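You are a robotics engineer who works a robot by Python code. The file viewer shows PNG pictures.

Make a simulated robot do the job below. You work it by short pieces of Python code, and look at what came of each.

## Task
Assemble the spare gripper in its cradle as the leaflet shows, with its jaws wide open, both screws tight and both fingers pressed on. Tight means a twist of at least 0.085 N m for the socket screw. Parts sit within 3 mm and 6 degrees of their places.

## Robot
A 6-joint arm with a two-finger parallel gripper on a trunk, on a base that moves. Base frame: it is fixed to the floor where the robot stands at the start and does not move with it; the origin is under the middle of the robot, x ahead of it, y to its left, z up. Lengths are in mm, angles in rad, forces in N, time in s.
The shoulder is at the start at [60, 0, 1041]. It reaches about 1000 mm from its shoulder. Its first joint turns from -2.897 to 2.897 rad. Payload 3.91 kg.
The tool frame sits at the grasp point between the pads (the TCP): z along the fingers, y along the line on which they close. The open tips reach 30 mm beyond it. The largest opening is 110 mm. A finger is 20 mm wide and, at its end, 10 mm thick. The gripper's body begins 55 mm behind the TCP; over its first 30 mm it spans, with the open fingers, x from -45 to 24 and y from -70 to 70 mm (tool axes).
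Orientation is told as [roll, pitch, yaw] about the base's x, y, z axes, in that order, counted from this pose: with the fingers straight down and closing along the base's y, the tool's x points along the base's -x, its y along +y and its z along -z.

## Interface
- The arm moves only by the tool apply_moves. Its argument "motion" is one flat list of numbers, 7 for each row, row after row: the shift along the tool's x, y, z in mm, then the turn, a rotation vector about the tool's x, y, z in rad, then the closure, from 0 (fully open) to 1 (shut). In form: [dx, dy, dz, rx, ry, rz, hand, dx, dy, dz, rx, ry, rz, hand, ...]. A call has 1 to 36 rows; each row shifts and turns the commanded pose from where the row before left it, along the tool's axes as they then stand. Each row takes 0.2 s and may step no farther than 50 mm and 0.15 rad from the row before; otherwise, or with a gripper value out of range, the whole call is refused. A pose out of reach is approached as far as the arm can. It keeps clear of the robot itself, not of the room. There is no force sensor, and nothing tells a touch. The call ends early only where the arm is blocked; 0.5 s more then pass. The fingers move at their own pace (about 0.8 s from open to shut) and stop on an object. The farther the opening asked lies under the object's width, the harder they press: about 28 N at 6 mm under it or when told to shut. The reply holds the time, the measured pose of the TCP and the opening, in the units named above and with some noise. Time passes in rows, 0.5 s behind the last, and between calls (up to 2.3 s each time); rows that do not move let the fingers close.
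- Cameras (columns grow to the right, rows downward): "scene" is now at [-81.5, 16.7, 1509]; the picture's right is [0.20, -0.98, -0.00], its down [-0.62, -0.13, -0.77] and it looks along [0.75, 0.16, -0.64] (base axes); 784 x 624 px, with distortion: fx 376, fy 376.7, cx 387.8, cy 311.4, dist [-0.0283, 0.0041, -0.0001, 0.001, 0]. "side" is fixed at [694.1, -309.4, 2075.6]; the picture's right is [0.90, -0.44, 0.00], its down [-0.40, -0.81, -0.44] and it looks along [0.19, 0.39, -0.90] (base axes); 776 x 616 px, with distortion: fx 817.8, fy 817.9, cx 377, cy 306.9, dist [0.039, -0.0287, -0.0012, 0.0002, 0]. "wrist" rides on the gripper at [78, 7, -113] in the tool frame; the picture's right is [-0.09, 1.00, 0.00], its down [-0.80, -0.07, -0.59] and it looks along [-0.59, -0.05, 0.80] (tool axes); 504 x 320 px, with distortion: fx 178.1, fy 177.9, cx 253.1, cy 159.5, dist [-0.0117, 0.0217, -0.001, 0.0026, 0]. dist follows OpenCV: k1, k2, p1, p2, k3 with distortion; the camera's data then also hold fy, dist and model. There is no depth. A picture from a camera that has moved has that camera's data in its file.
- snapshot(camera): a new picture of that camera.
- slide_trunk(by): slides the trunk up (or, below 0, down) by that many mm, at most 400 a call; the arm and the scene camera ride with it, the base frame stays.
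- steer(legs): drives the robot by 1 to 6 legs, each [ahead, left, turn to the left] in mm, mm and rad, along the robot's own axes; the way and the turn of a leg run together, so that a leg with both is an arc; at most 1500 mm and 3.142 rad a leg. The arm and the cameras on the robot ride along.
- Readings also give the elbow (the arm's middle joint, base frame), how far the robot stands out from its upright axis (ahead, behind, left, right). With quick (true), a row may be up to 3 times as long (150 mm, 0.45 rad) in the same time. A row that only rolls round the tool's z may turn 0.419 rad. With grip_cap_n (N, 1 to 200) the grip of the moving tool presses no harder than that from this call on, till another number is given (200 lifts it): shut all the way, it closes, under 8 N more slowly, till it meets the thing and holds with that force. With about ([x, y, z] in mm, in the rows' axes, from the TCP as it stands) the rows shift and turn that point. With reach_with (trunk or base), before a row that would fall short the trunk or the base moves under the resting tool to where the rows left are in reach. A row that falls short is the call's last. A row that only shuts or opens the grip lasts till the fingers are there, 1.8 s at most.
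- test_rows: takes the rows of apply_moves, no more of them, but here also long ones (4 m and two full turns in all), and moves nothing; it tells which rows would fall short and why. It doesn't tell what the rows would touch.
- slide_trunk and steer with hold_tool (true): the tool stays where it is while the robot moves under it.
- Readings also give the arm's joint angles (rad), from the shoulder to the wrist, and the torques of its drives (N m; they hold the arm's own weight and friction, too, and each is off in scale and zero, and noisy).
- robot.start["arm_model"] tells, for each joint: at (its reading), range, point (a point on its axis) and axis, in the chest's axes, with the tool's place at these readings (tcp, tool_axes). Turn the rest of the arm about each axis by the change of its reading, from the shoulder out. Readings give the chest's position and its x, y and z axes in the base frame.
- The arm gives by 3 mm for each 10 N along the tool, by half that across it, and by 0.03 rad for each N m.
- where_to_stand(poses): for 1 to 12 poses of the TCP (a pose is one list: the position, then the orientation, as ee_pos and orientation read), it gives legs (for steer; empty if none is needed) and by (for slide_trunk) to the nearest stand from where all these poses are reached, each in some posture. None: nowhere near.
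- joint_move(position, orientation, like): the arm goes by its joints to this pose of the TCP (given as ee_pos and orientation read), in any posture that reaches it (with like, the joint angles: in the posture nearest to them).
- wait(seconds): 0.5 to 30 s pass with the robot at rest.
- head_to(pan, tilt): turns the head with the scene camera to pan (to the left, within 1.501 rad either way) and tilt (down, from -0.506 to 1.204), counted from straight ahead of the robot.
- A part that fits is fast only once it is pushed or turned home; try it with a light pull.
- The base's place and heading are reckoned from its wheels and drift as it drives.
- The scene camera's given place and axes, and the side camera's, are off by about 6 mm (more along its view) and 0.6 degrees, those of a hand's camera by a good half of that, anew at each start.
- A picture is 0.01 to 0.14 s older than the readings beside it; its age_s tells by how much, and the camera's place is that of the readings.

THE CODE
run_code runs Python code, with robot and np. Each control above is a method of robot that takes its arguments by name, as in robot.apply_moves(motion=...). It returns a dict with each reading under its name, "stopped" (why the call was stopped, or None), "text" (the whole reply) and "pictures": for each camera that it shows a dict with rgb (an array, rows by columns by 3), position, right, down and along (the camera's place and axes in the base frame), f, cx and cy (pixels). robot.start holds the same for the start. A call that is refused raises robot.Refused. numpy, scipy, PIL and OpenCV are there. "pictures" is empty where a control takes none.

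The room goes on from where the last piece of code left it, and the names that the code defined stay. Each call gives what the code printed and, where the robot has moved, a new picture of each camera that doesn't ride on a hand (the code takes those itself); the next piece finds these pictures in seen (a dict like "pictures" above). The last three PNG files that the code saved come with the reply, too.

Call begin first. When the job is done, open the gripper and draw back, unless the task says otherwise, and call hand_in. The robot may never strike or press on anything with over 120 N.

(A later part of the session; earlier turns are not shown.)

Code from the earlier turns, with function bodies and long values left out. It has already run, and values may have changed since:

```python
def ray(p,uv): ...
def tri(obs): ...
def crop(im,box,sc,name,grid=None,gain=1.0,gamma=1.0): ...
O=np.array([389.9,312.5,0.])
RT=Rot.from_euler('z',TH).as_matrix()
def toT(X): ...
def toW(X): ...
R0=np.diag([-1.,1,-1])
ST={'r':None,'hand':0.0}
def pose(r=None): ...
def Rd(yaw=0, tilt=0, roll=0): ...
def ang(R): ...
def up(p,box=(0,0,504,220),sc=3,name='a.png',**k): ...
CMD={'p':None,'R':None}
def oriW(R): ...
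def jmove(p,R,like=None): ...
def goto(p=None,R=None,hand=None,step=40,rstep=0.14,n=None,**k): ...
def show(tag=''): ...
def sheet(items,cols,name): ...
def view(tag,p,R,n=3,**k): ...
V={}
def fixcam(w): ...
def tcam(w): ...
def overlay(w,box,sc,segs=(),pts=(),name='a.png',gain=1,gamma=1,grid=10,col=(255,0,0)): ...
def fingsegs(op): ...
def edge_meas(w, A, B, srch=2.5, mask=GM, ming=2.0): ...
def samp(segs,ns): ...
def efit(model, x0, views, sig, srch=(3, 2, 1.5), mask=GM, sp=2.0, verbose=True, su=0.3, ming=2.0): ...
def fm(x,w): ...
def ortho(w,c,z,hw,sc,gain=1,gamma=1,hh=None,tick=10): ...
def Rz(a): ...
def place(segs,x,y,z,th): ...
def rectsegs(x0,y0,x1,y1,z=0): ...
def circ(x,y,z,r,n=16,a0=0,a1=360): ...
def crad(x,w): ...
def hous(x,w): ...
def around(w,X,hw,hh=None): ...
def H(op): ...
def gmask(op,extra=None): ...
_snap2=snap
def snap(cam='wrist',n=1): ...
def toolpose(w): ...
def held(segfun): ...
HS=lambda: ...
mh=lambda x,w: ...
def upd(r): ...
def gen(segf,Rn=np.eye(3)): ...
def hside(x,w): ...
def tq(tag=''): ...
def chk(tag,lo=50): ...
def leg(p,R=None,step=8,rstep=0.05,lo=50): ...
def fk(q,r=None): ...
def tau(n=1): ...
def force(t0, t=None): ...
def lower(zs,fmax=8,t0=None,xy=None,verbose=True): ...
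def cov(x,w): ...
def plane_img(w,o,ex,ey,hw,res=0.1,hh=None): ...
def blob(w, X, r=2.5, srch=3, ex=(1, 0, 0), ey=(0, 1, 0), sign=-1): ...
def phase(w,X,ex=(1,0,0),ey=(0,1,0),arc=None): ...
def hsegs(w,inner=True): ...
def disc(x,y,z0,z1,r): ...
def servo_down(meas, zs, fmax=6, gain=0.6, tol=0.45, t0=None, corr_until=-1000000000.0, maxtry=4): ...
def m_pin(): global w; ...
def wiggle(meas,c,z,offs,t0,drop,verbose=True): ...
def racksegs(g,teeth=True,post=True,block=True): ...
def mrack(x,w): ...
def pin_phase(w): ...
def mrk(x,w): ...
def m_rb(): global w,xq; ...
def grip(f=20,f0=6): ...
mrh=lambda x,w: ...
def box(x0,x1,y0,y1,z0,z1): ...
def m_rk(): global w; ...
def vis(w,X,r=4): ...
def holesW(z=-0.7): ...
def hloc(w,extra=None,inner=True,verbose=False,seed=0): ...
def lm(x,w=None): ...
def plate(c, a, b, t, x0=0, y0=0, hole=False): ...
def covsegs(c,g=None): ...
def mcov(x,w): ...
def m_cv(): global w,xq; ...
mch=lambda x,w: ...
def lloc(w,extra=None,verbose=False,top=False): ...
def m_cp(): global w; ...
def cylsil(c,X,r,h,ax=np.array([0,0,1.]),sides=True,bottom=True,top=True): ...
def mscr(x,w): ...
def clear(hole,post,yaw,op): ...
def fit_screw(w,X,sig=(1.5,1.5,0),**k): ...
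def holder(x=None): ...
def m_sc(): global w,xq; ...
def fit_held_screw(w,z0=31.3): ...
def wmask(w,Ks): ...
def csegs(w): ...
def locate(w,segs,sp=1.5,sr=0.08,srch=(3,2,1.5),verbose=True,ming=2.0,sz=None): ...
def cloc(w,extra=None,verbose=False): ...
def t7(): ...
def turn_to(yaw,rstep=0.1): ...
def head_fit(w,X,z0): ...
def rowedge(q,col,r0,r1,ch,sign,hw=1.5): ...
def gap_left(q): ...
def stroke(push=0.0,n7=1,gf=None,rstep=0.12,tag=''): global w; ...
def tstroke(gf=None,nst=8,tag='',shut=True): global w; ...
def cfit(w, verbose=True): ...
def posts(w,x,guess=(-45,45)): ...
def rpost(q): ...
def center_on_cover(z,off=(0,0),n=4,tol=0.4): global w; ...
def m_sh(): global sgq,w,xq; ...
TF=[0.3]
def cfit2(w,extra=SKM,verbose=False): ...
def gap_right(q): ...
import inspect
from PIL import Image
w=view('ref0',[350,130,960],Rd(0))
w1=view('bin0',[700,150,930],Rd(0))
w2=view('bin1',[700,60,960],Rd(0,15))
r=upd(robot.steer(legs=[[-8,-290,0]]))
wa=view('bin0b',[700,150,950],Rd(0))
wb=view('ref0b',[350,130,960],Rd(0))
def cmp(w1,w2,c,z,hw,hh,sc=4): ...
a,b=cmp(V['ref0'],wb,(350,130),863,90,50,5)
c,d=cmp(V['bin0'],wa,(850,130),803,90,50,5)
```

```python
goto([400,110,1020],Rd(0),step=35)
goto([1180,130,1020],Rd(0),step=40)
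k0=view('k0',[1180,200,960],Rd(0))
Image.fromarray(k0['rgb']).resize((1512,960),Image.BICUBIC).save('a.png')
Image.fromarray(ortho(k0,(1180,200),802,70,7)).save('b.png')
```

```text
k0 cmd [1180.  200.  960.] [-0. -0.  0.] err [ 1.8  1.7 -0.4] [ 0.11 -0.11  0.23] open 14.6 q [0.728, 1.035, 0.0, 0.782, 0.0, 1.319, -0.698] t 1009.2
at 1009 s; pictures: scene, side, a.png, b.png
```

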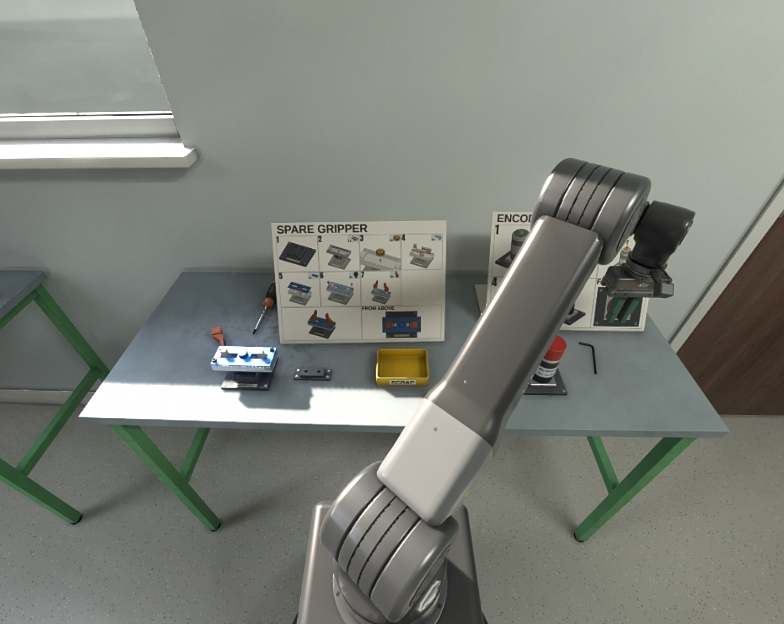

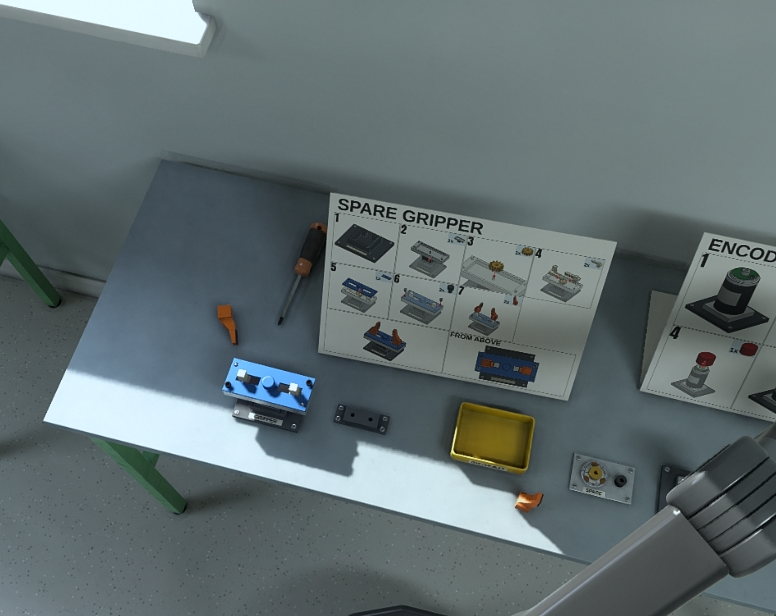

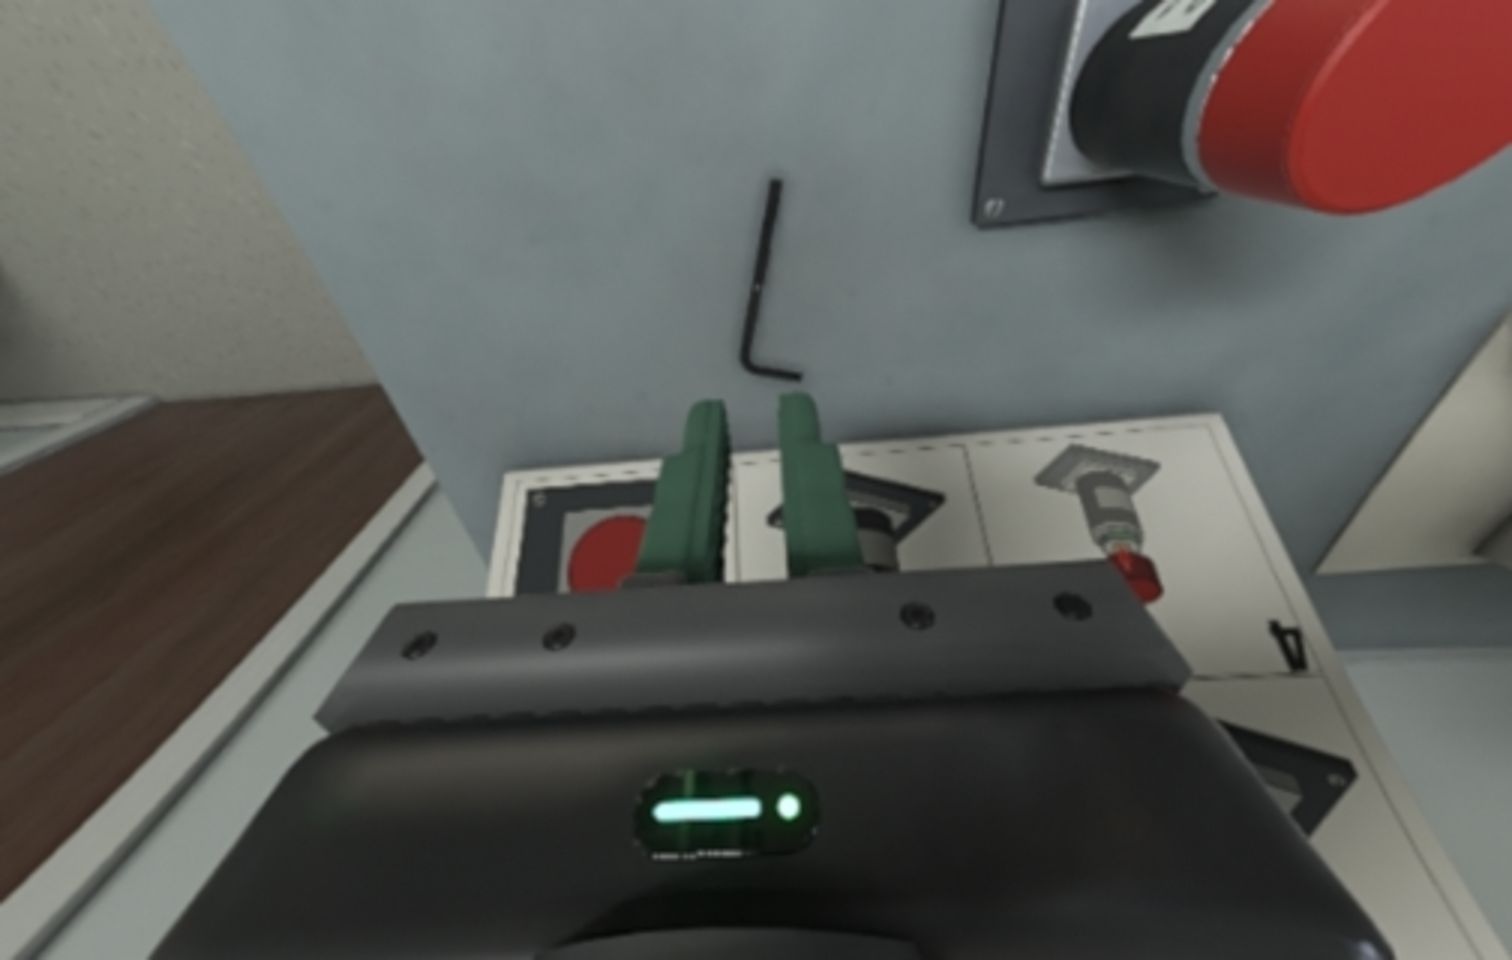

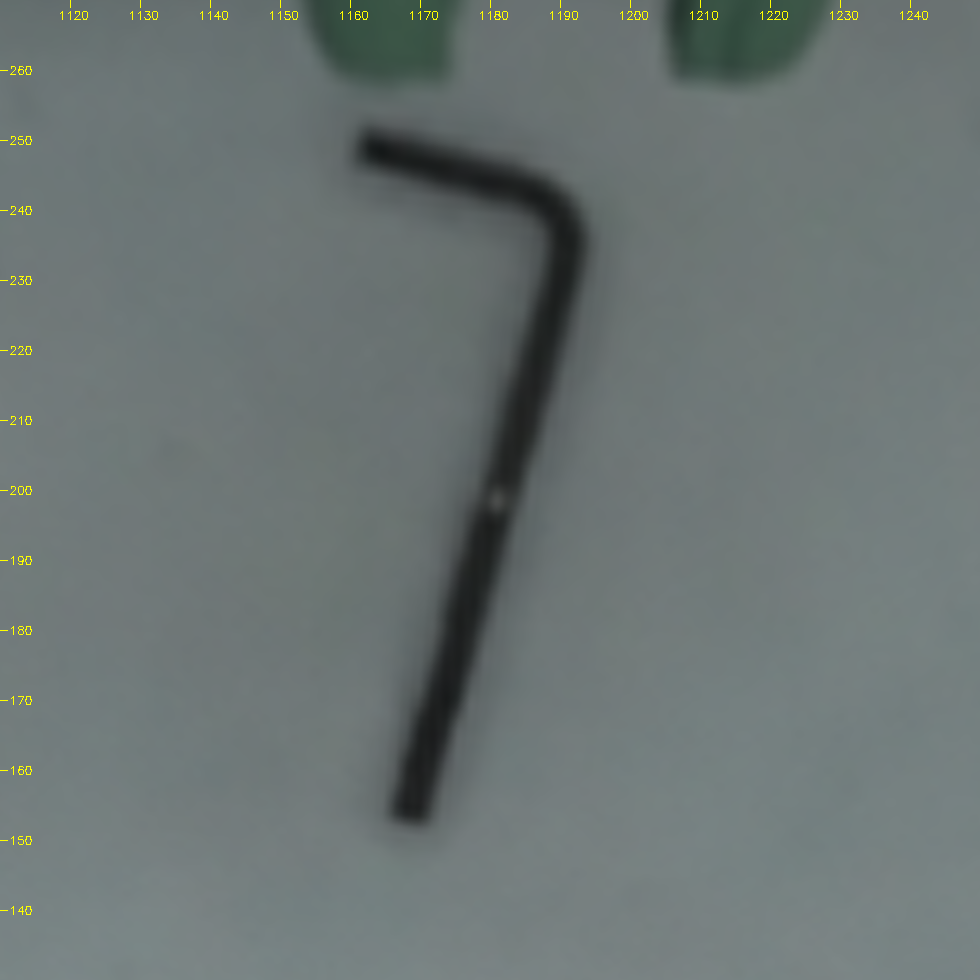

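```python
goto(hand=H(30))
k1=view('k1',[1182,200,880],Rd(-15),n=5)
k2=view('k2',[1182,200,842],Rd(-15),n=6)
Image.fromarray(k2['rgb']).resize((1512,960),Image.BICUBIC).save('a.png')
sheet([ortho(k,(1180,200),802,35,9,hh=60,gamma=.7) for k in(k1,k2)],2,'b.png')
```

```text
k1 cmd [1182.  200.  880.] [-15.  -0.   0.] err [0.5 0.1 0.4] [-0.06  0.01 -0.07] open 29.8 q [0.73, 1.127, 0.0, 0.836, 0.0, 1.176, -0.435] t 1011.5
k2 cmd [1182.  200.  842.] [-15.  -0.   0.] err [1.  0.7 2. ] [-0.06  0.01  0.05] open 29.8 q [0.73, 1.182, 0.0, 0.836, 0.0, 1.124, -0.435] t 1012.6
at 1013 s; pictures: scene, side, a.png, b.png
```

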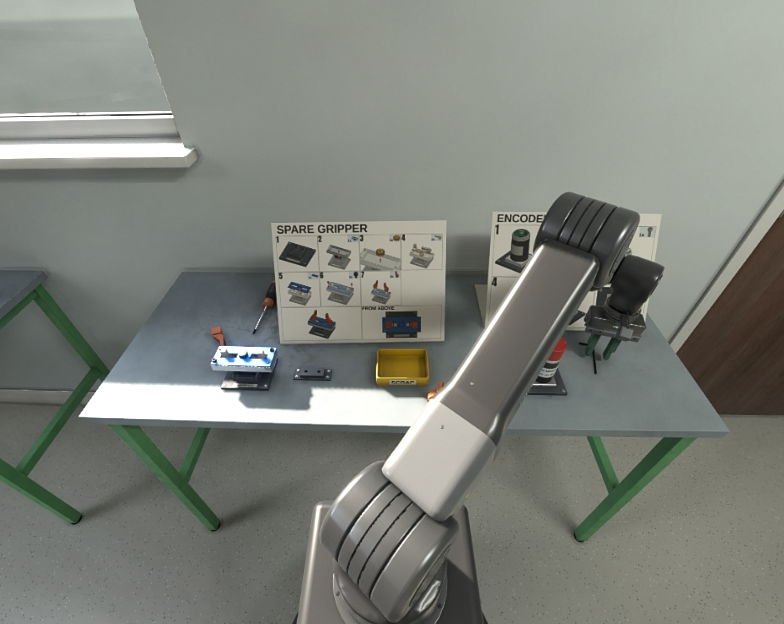

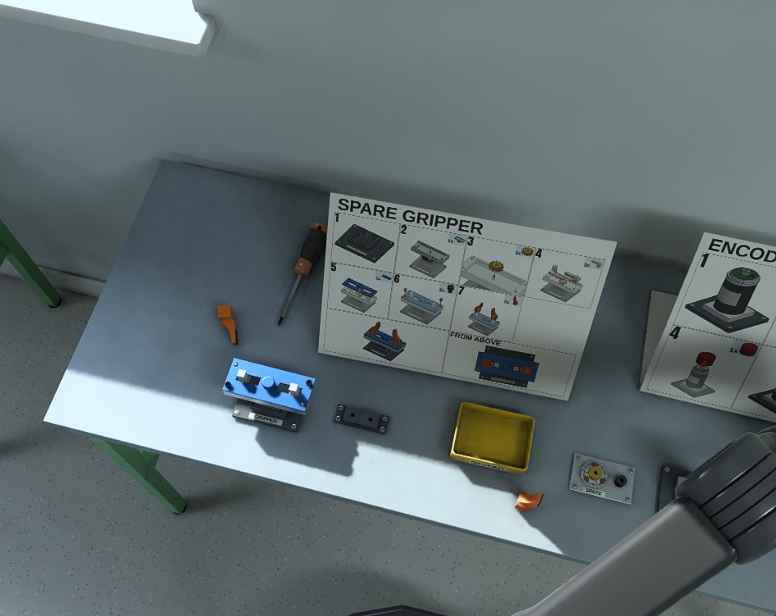

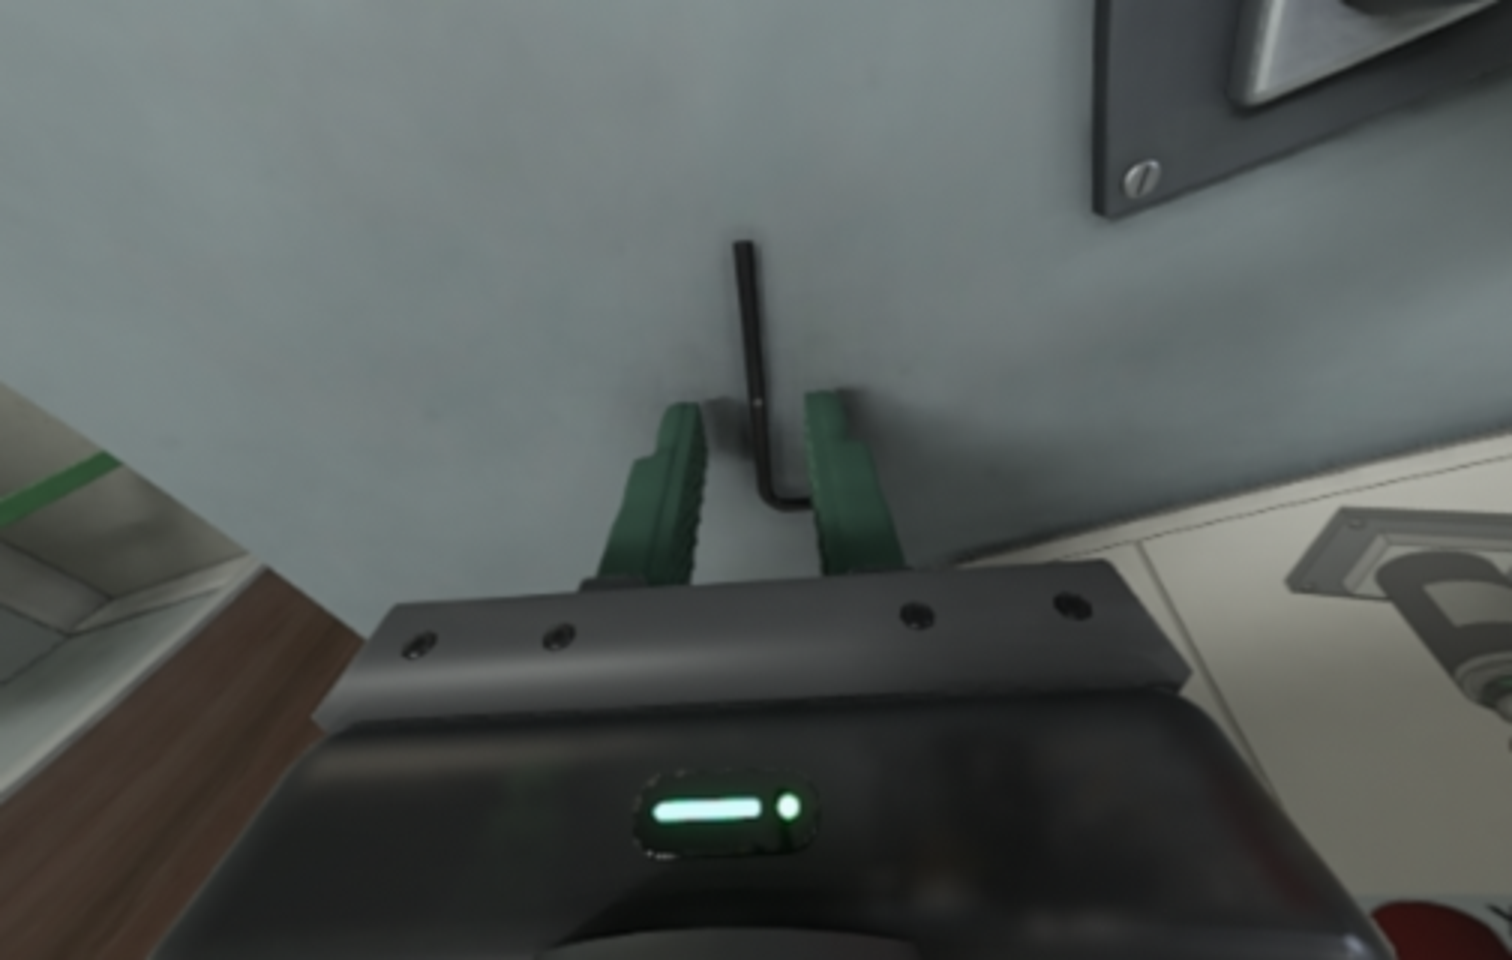

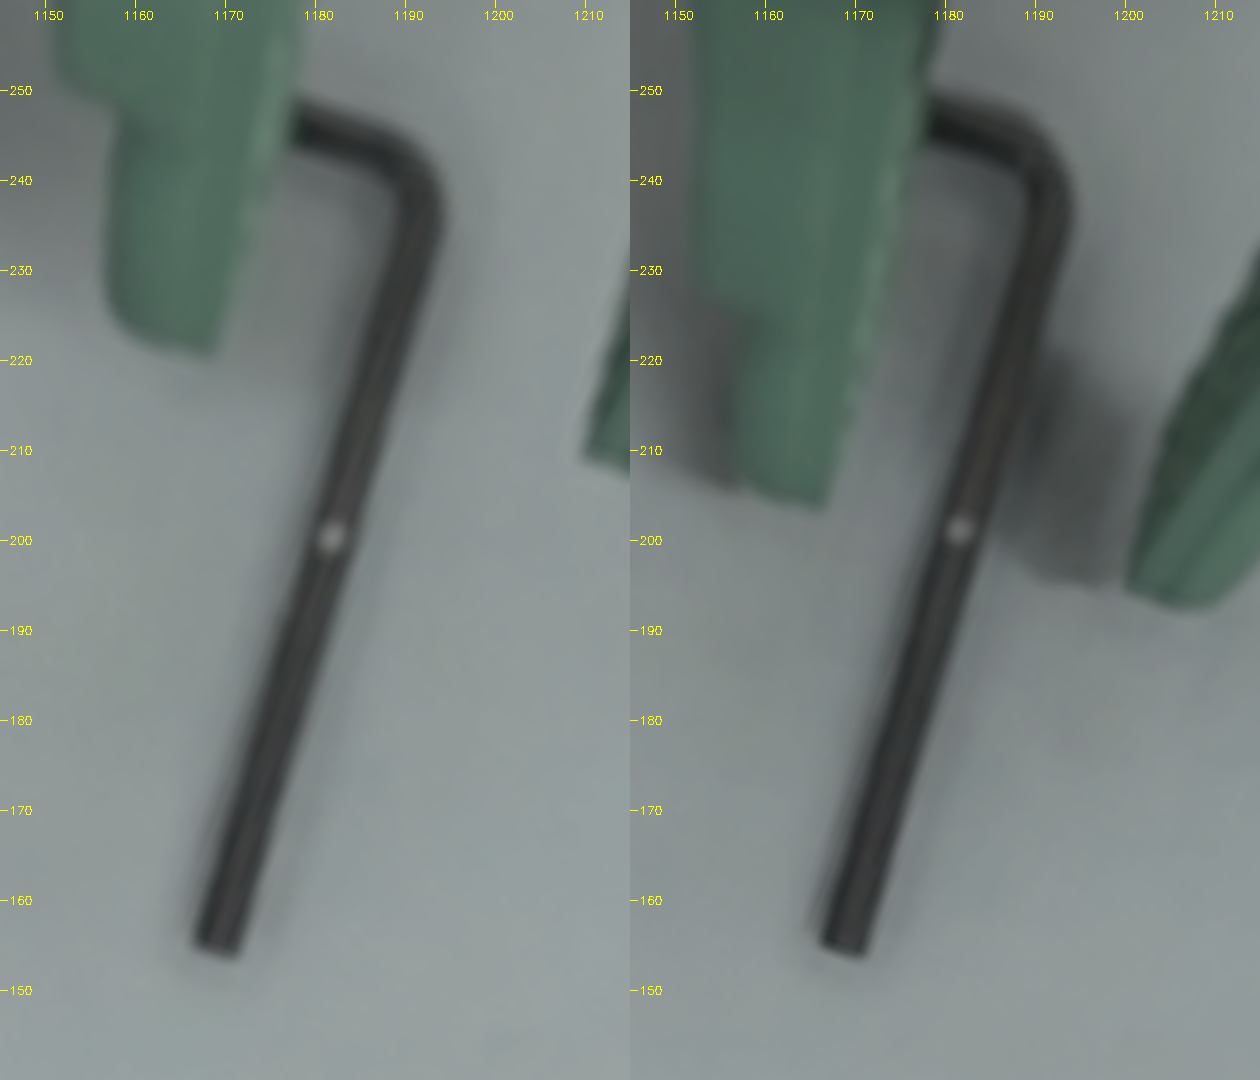

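```python
e1=np.array([np.sin(np.radians(15.2)),np.cos(np.radians(15.2)),0]);e2=np.array([e1[1],-e1[0],0])
for k in(k1,k2):
    im,a,b=plane_img(k,np.array([1174.5,174,802.3]),e2,e1,12);g=im.mean(2)[20:-20].mean(0)
    lo=np.percentile(g,10);hi=(g[55:65].mean()+g[-65:-55].mean())/2
    idx=np.where(g<(lo+hi)/2)[0];print('width',a[idx[-1]]-a[idx[0]],a[idx[0]],a[idx[-1]],lo,hi);print(g[70:170:4].round(0))
KEY0=dict(views=(k0,k1,k2))
goto([1180,170,1020],Rd(0),step=25)
goto([500,110,1020],Rd(0),step=40)
s0=view('s0',[330,150,960],Rd(0),n=4)
s1=view('s1',[296,185,900],Rd(0),n=6)
Image.fromarray(s1['rgb']).resize((1512,960),Image.BICUBIC).save('a.png')
sheet([ortho(k,(288,110),868.2,12,36,gamma=.6,tick=2) for k in(s0,s1)],2,'b.png')
```

```text
width 6.099999999999978 -3.60000000000003 2.4999999999999485 32.974304 104.797585
[ 91.  84.  78.  72.  63.  54.  44.  35.  30.  28.  30.  33.  34.  33.  32.  32.  35.  43.  55.  70.  84.  95. 100. 102. 103.]
width 6.199999999999978 -4.100000000000028 2.09999999999995 28.222513 93.49394
[75. 68. 62. 56. 48. 38. 29. 24. 23. 26. 28. 29. 29. 28. 27. 28. 34. 45. 61. 77. 87. 91. 92. 92. 92.]
s0 cmd [330. 150. 960.] [-0. -0.  0.] err [-2.2 -0.4  1. ] [ 0.06 -0.06 -0.23] open 29.8 q [-0.787, 0.78, 0.0, 1.286, 0.0, 1.073, 0.824] t 1021.4
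s1 cmd [296. 185. 900.] [-0. -0.  0.] err [-1.2 -0.9 -2.7] [ 0.06 -0.06 -0.23] open 29.8 q [-0.782, 0.956, 0.0, 1.147, 0.0, 1.037, 0.819] t 1022.7
at 1023 s; pictures: scene, side, a.png, b.png
```

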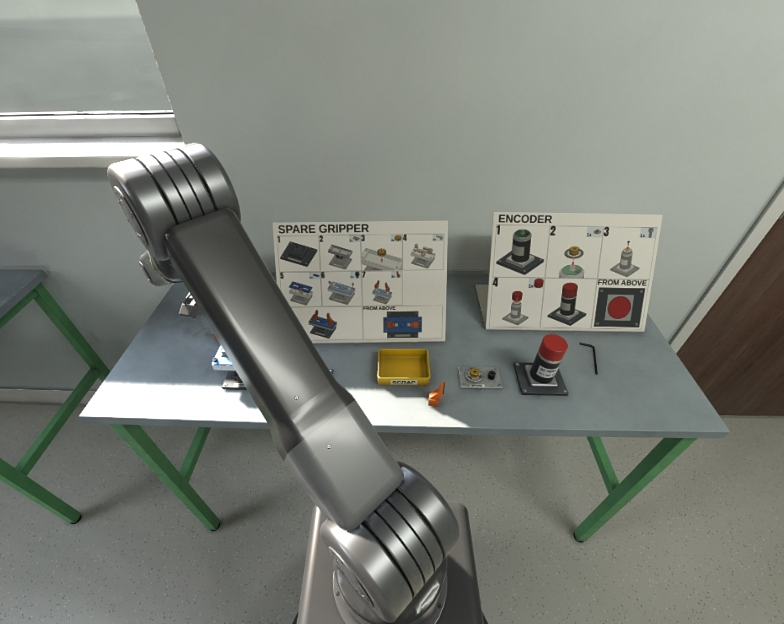

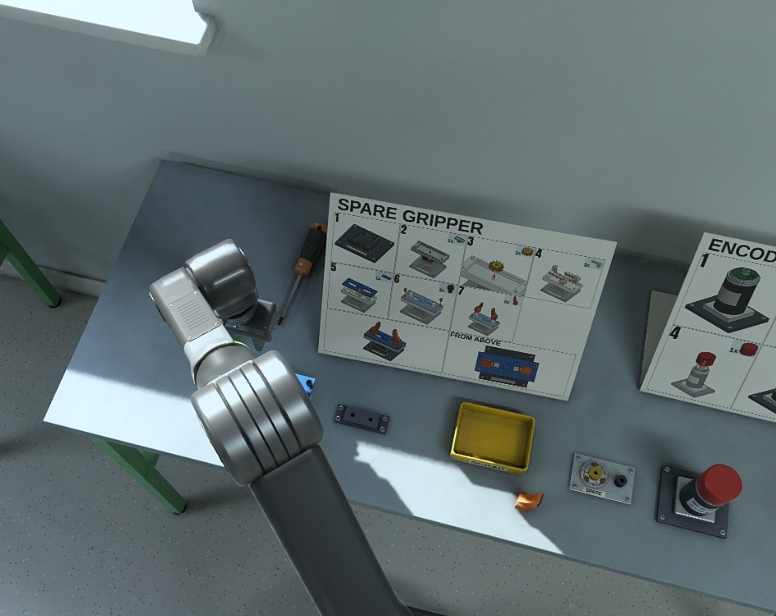

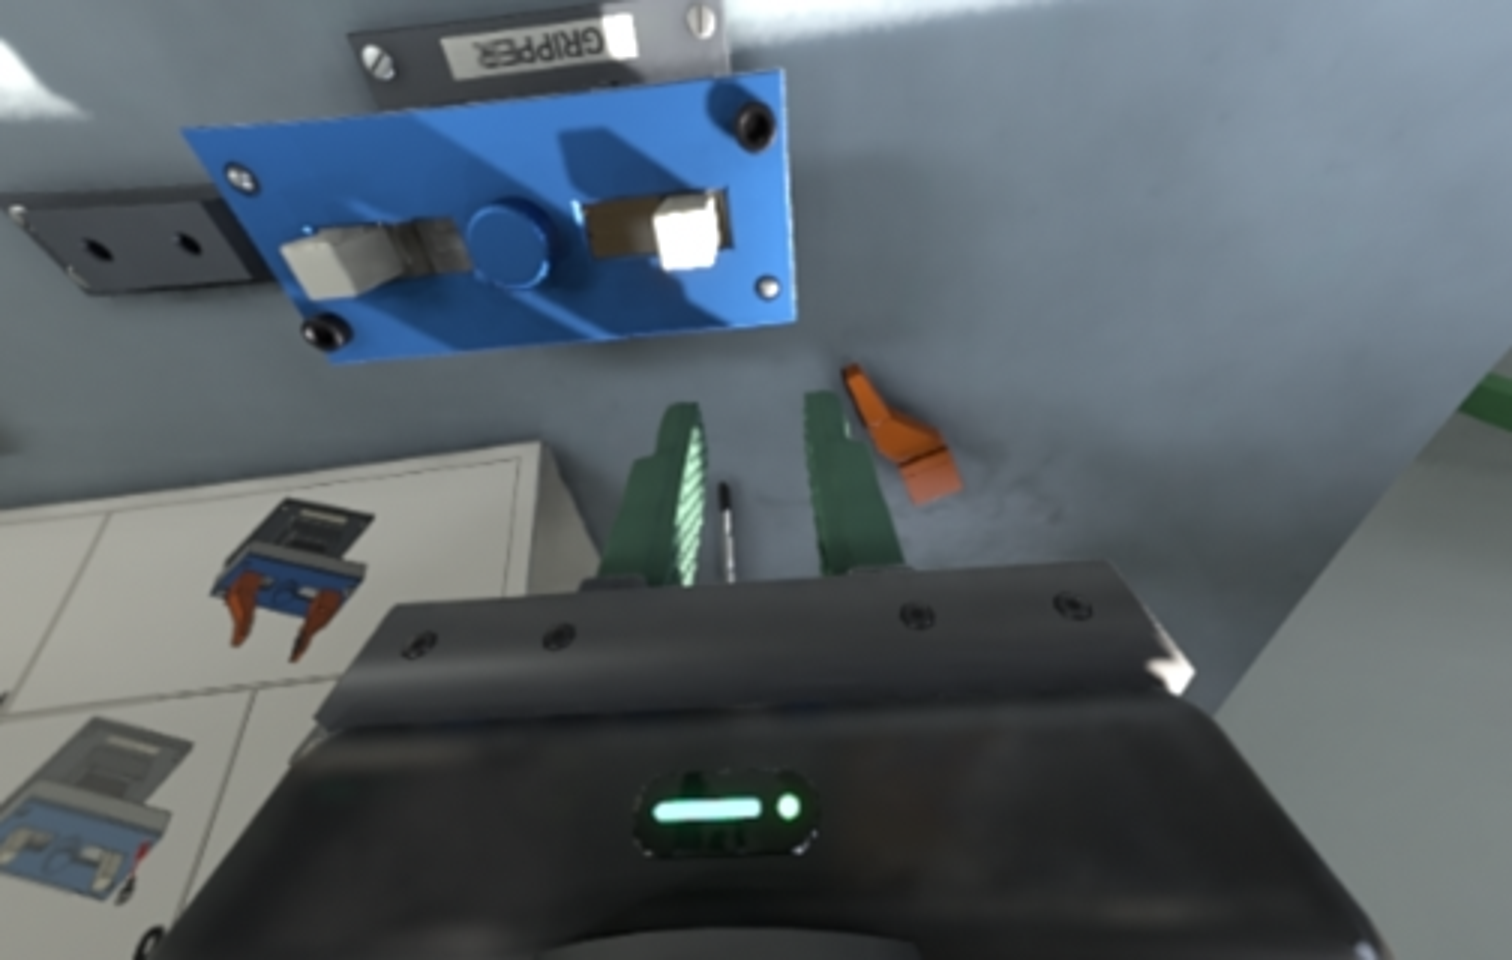

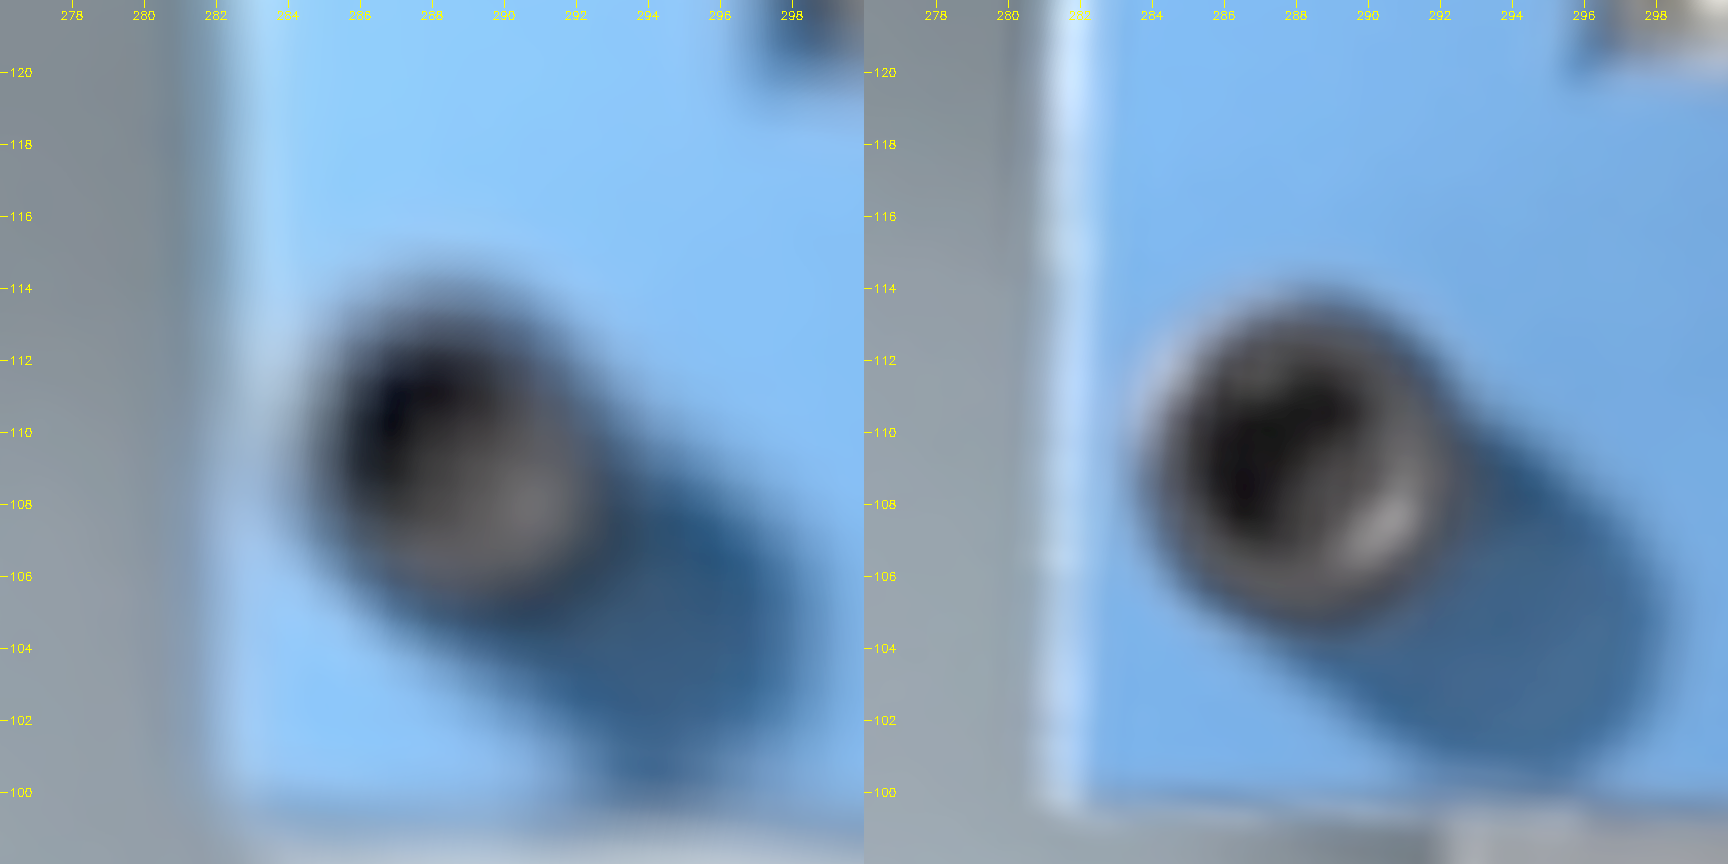

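```python
goto([296,185,935],step=15);goto([349,129,935],hand=H(30),step=20)
TF[0]=0.3
goto([349,129,922],step=6)
x=center_on_cover(922);print(x)
goto([CMD['p'][0],CMD['p'][1],902],step=4)
t0=tau(4);w=snap(n=2);x=cfit(w);print('tips above cover',toolpose(w)[0][2]-30-x[2])
grip(200,6);print(force(t0).round(1))
z0=CMD['p'][2]
for dz in (1,2,3,4,5,6,7):
    goto([CMD['p'][0],CMD['p'][1],z0-dz],step=3);f=force(t0,tau(2));w=snap(n=2);x=cfit(w,False)
    print(dz,'F',f.round(1),'h',round(toolpose(w)[0][2]-30-x[2],2),'op',ST['r']['opening'])
    if f[2]>22: break
upd(robot.wait(seconds=3));print(force(t0,tau(3)).round(1))
```

```text
e [0.95 1.92] h 28.2 th -0.19
e [0.19 1.66] h 29.3 th -0.22
e [0.26 0.38] h 29.5 th -0.27
[348.729 128.893 863.228  -0.266]
fit [348.62 127.39 862.94   0.08] sd [0.08 0.11 0.18 0.13] n 131 med 0.15
tips above cover 9.852400895213577
grip 19.3 18.8
[-1.   0.5  0.3]
1 F [-0.8 -2.4  3.2] h 9.79 op 18.8
2 F [ 2.4 -2.9  7.8] h 9.74 op 18.8
3 F [ 2.9 -2.9 10.8] h 9.73 op 18.8
4 F [ 2.9 -3.  12.9] h 9.74 op 18.8
5 F [ 3.  -3.2 15.3] h 9.74 op 18.8
6 F [ 3.3 -5.2 15.7] h 9.24 op 18.5
7 F [ 2.9 -5.2 15.7] h 7.71 op 18.9
[ 2.5 -4.3 14. ]
at 1044 s; pictures: scene, side
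```

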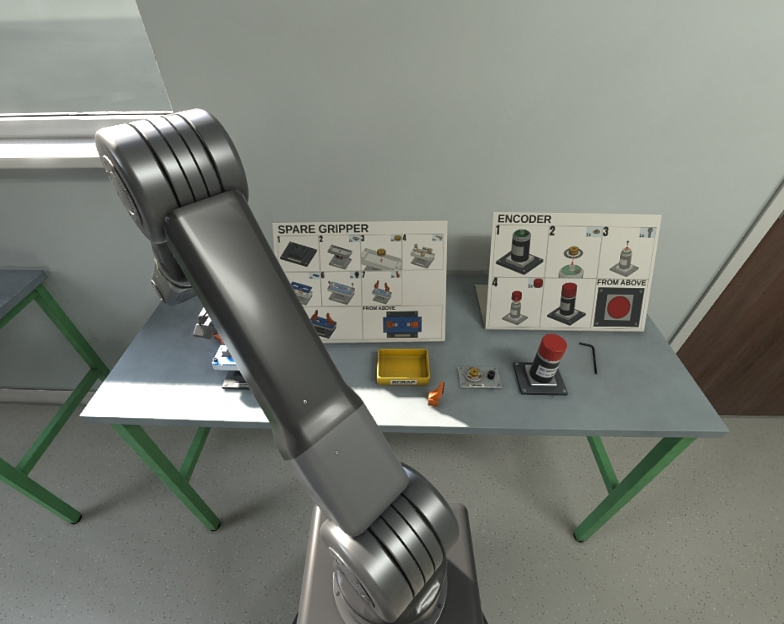

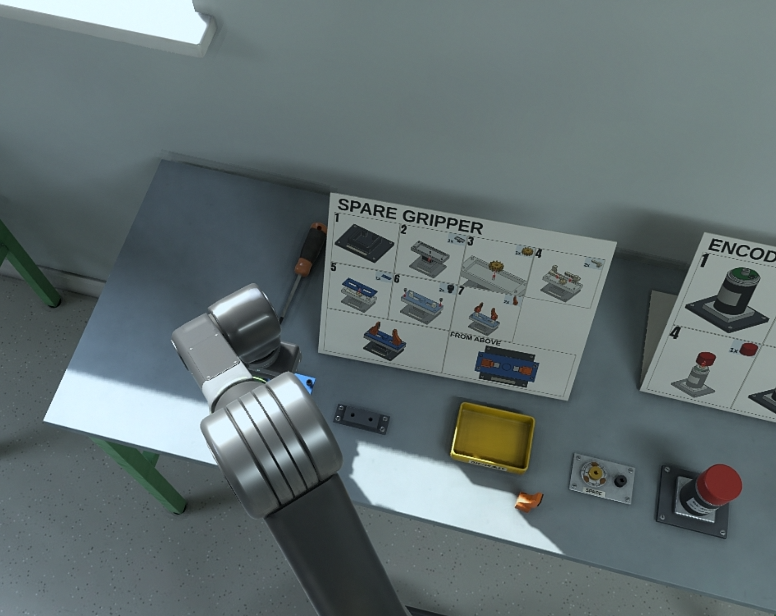

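```python
goto([CMD['p'][0]+.4,CMD['p'][1]-.7,CMD['p'][2]],step=3)
for dz in (8,9,10,11,12,13):
    goto([CMD['p'][0],CMD['p'][1],z0-dz],step=3);f=force(t0,tau(2));w=snap(n=2);x=cfit(w,False);h=toolpose(w)[0][2]-30-x[2]
    print(dz,'F',f.round(1),'h',round(h,2),'op',ST['r']['opening'])
    if f[2]>26 or h<2.5: break
goto(hand=H(30));goto([CMD['p'][0],CMD['p'][1],925],step=5)
```

```text
8 F [ 0.5 -0.6 16.2] h 7.26 op 18.9
9 F [ 3.1 -2.8 16.5] h 6.17 op 19.2
10 F [ 1.  -0.9 16.7] h 5.31 op 19.2
11 F [ 0.9 -1.  17.5] h 4.86 op 18.7
12 F [ 1.  -1.1 18.5] h 3.93 op 18.7
13 F [ 3.3 -1.1 18.8] h 3.24 op 18.7
at 1053 s; pictures: scene, side
```

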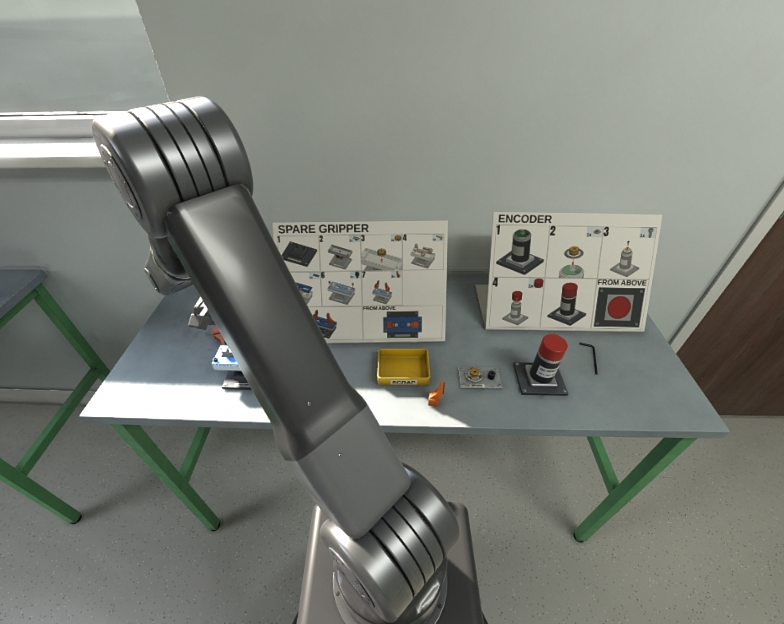

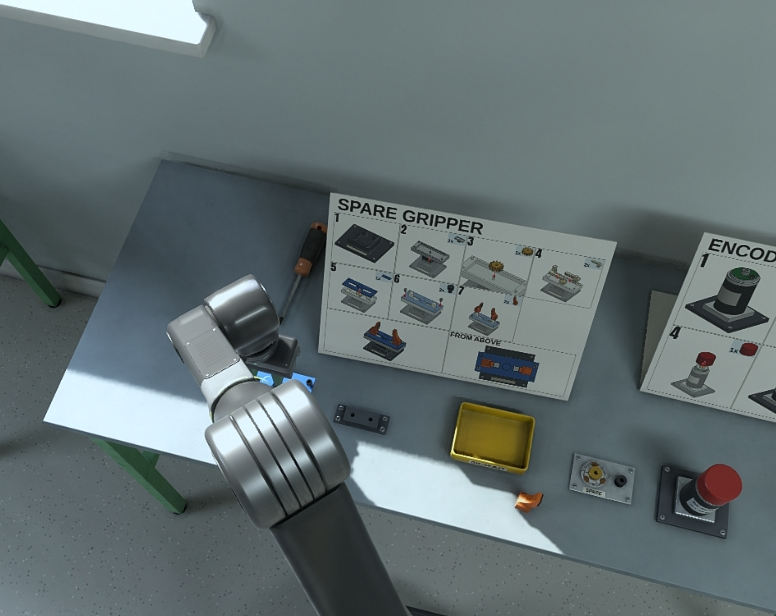

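```python
goto([349,129,950],hand=H(10),step=15)
goto([207,105,950],Rd(90),step=25)
s2=view('s2',[207,102,880],Rd(90,12),n=4,step=15)
s3=view('s3',[207,102,845],Rd(90,12),n=6,step=10)
print(s3['position'])
Image.fromarray(s3['rgb']).resize((1512,960),Image.BICUBIC).save('a.png')
sheet([ortho(k,(288,110),868.5,12,36,gamma=.6,tick=2) for k in(s2,s3)],2,'b.png')
```

```text
s2 cmd [207. 102. 880.] [90. 12.  0.] err [ 0.1  1.4 -1.6] [-0.06 -0.31  0.02] open 9.5 q [-0.932, 0.944, 0.0, 1.222, 0.162, 0.813, -0.709] t 1059.0
s3 cmd [207. 102. 845.] [90. 12.  0.] err [ 0.7  2.9 -0.3] [-0.06 -0.31  0.02] open 9.5 q [-0.932, 1.004, 0.0, 1.222, 0.171, 0.754, -0.723] t 1060.7
[311.393  94.176 937.533]
at 1061 s; pictures: scene, side, a.png, b.png
```

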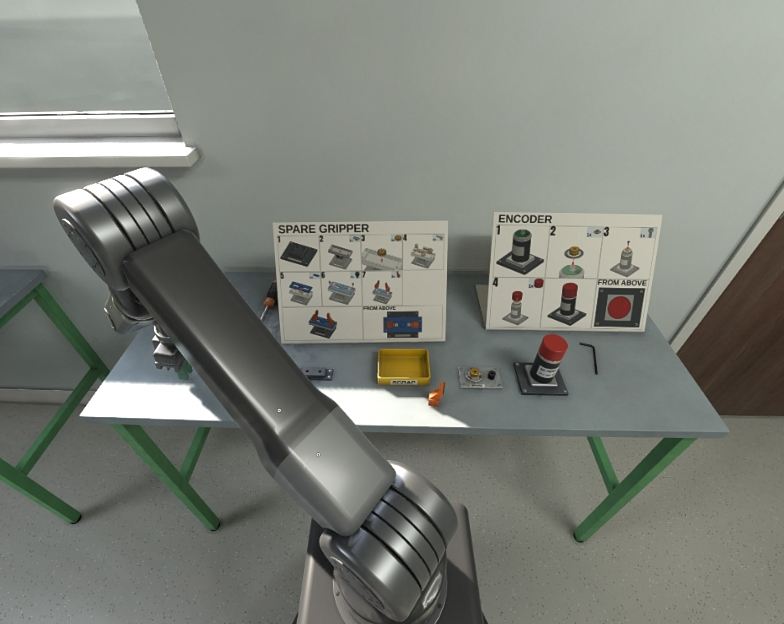

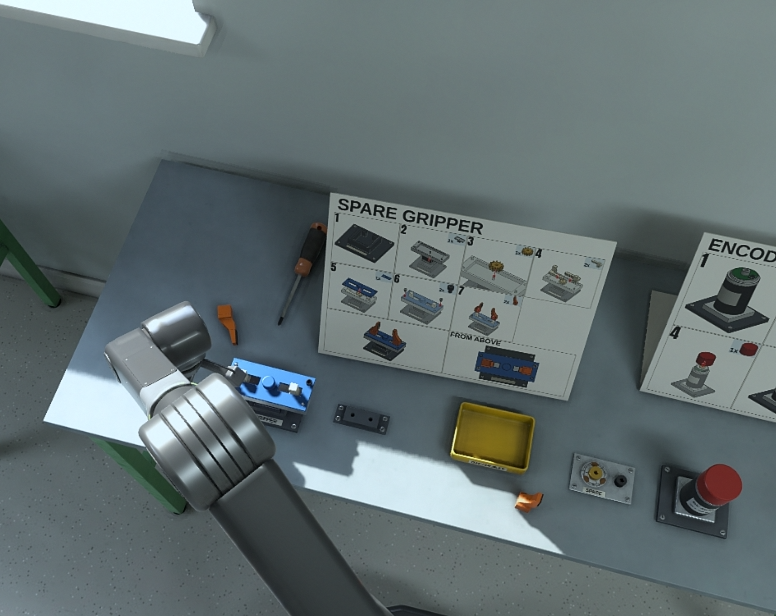

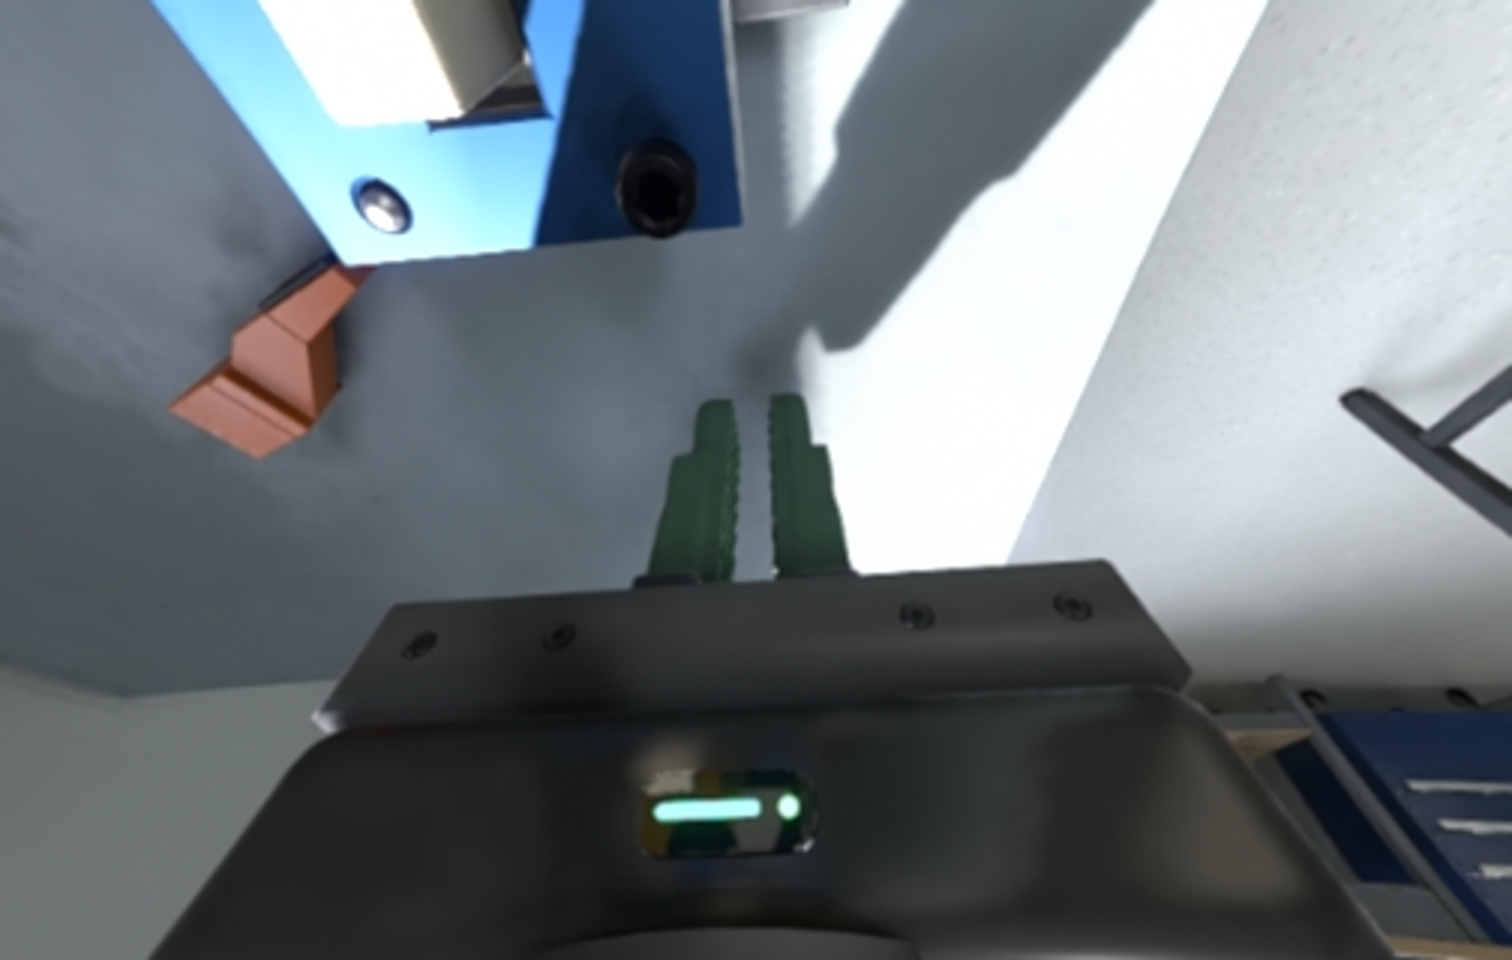

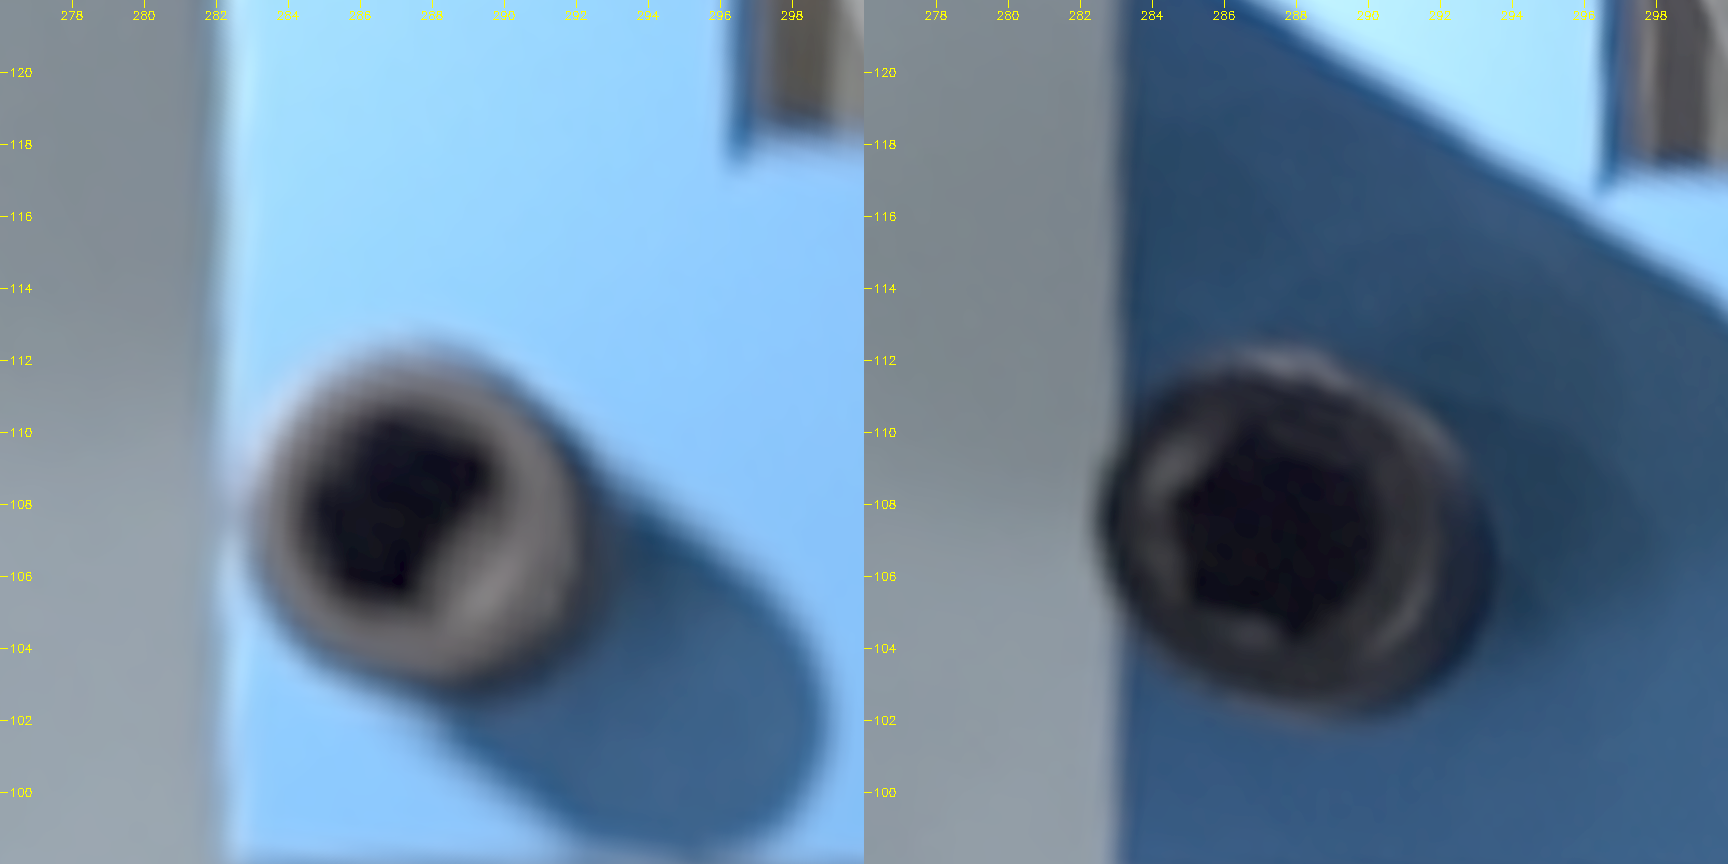

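```python
goto([207,102,950],Rd(90,0),step=15)
goto([400,130,960],Rd(0),step=25,rstep=.2)
goto([492,150,950],Rd(-90),step=25,rstep=.2)
s4=view('s4',[492,150,880],Rd(-90,12),n=5,step=15)
s5=view('s5',[492,148,856],Rd(-90,12),n=6,step=10)
print(s5['position'])
Image.fromarray(s5['rgb']).resize((1512,960),Image.BICUBIC).save('a.png')
sheet([ortho(s3,(288,107.5),868.5,8,40,gain=3,gamma=.7,tick=2)]+[ortho(k,(410,147),868.5,8,40,gain=1.5,gamma=.6,tick=2) for k in(s4,s5)],3,'b.png')
```

```text
Traceback (most recent call last):
  File "code106", line 3, in <module>
    goto([400,130,960],Rd(0),step=25,rstep=.2)
    ~~~~^^^^^^^^^^^^^^^^^^^^^^^^^^^^^^^^^^^^^^
  File "code9", line 24, in goto
    return run_rows(rows_to(CMD['p'],CMD['R'],np.array(p,float),R,ST['hand'],step,rstep,n),**k)
  File "code9", line 13, in run_rows
    r=upd(robot.apply_moves(motion=[float(x) for row in ch for x in row],**k))
          ~~~~~~~~~~~~~~~~~^^^^^^^^^^^^^^^^^^^^^^^^^^^^^^^^^^^^^^^^^^^^^^^^^^
Refused: row 1 steps farther than a row can; nothing moved
at 1062 s; pictures: scene, side
```

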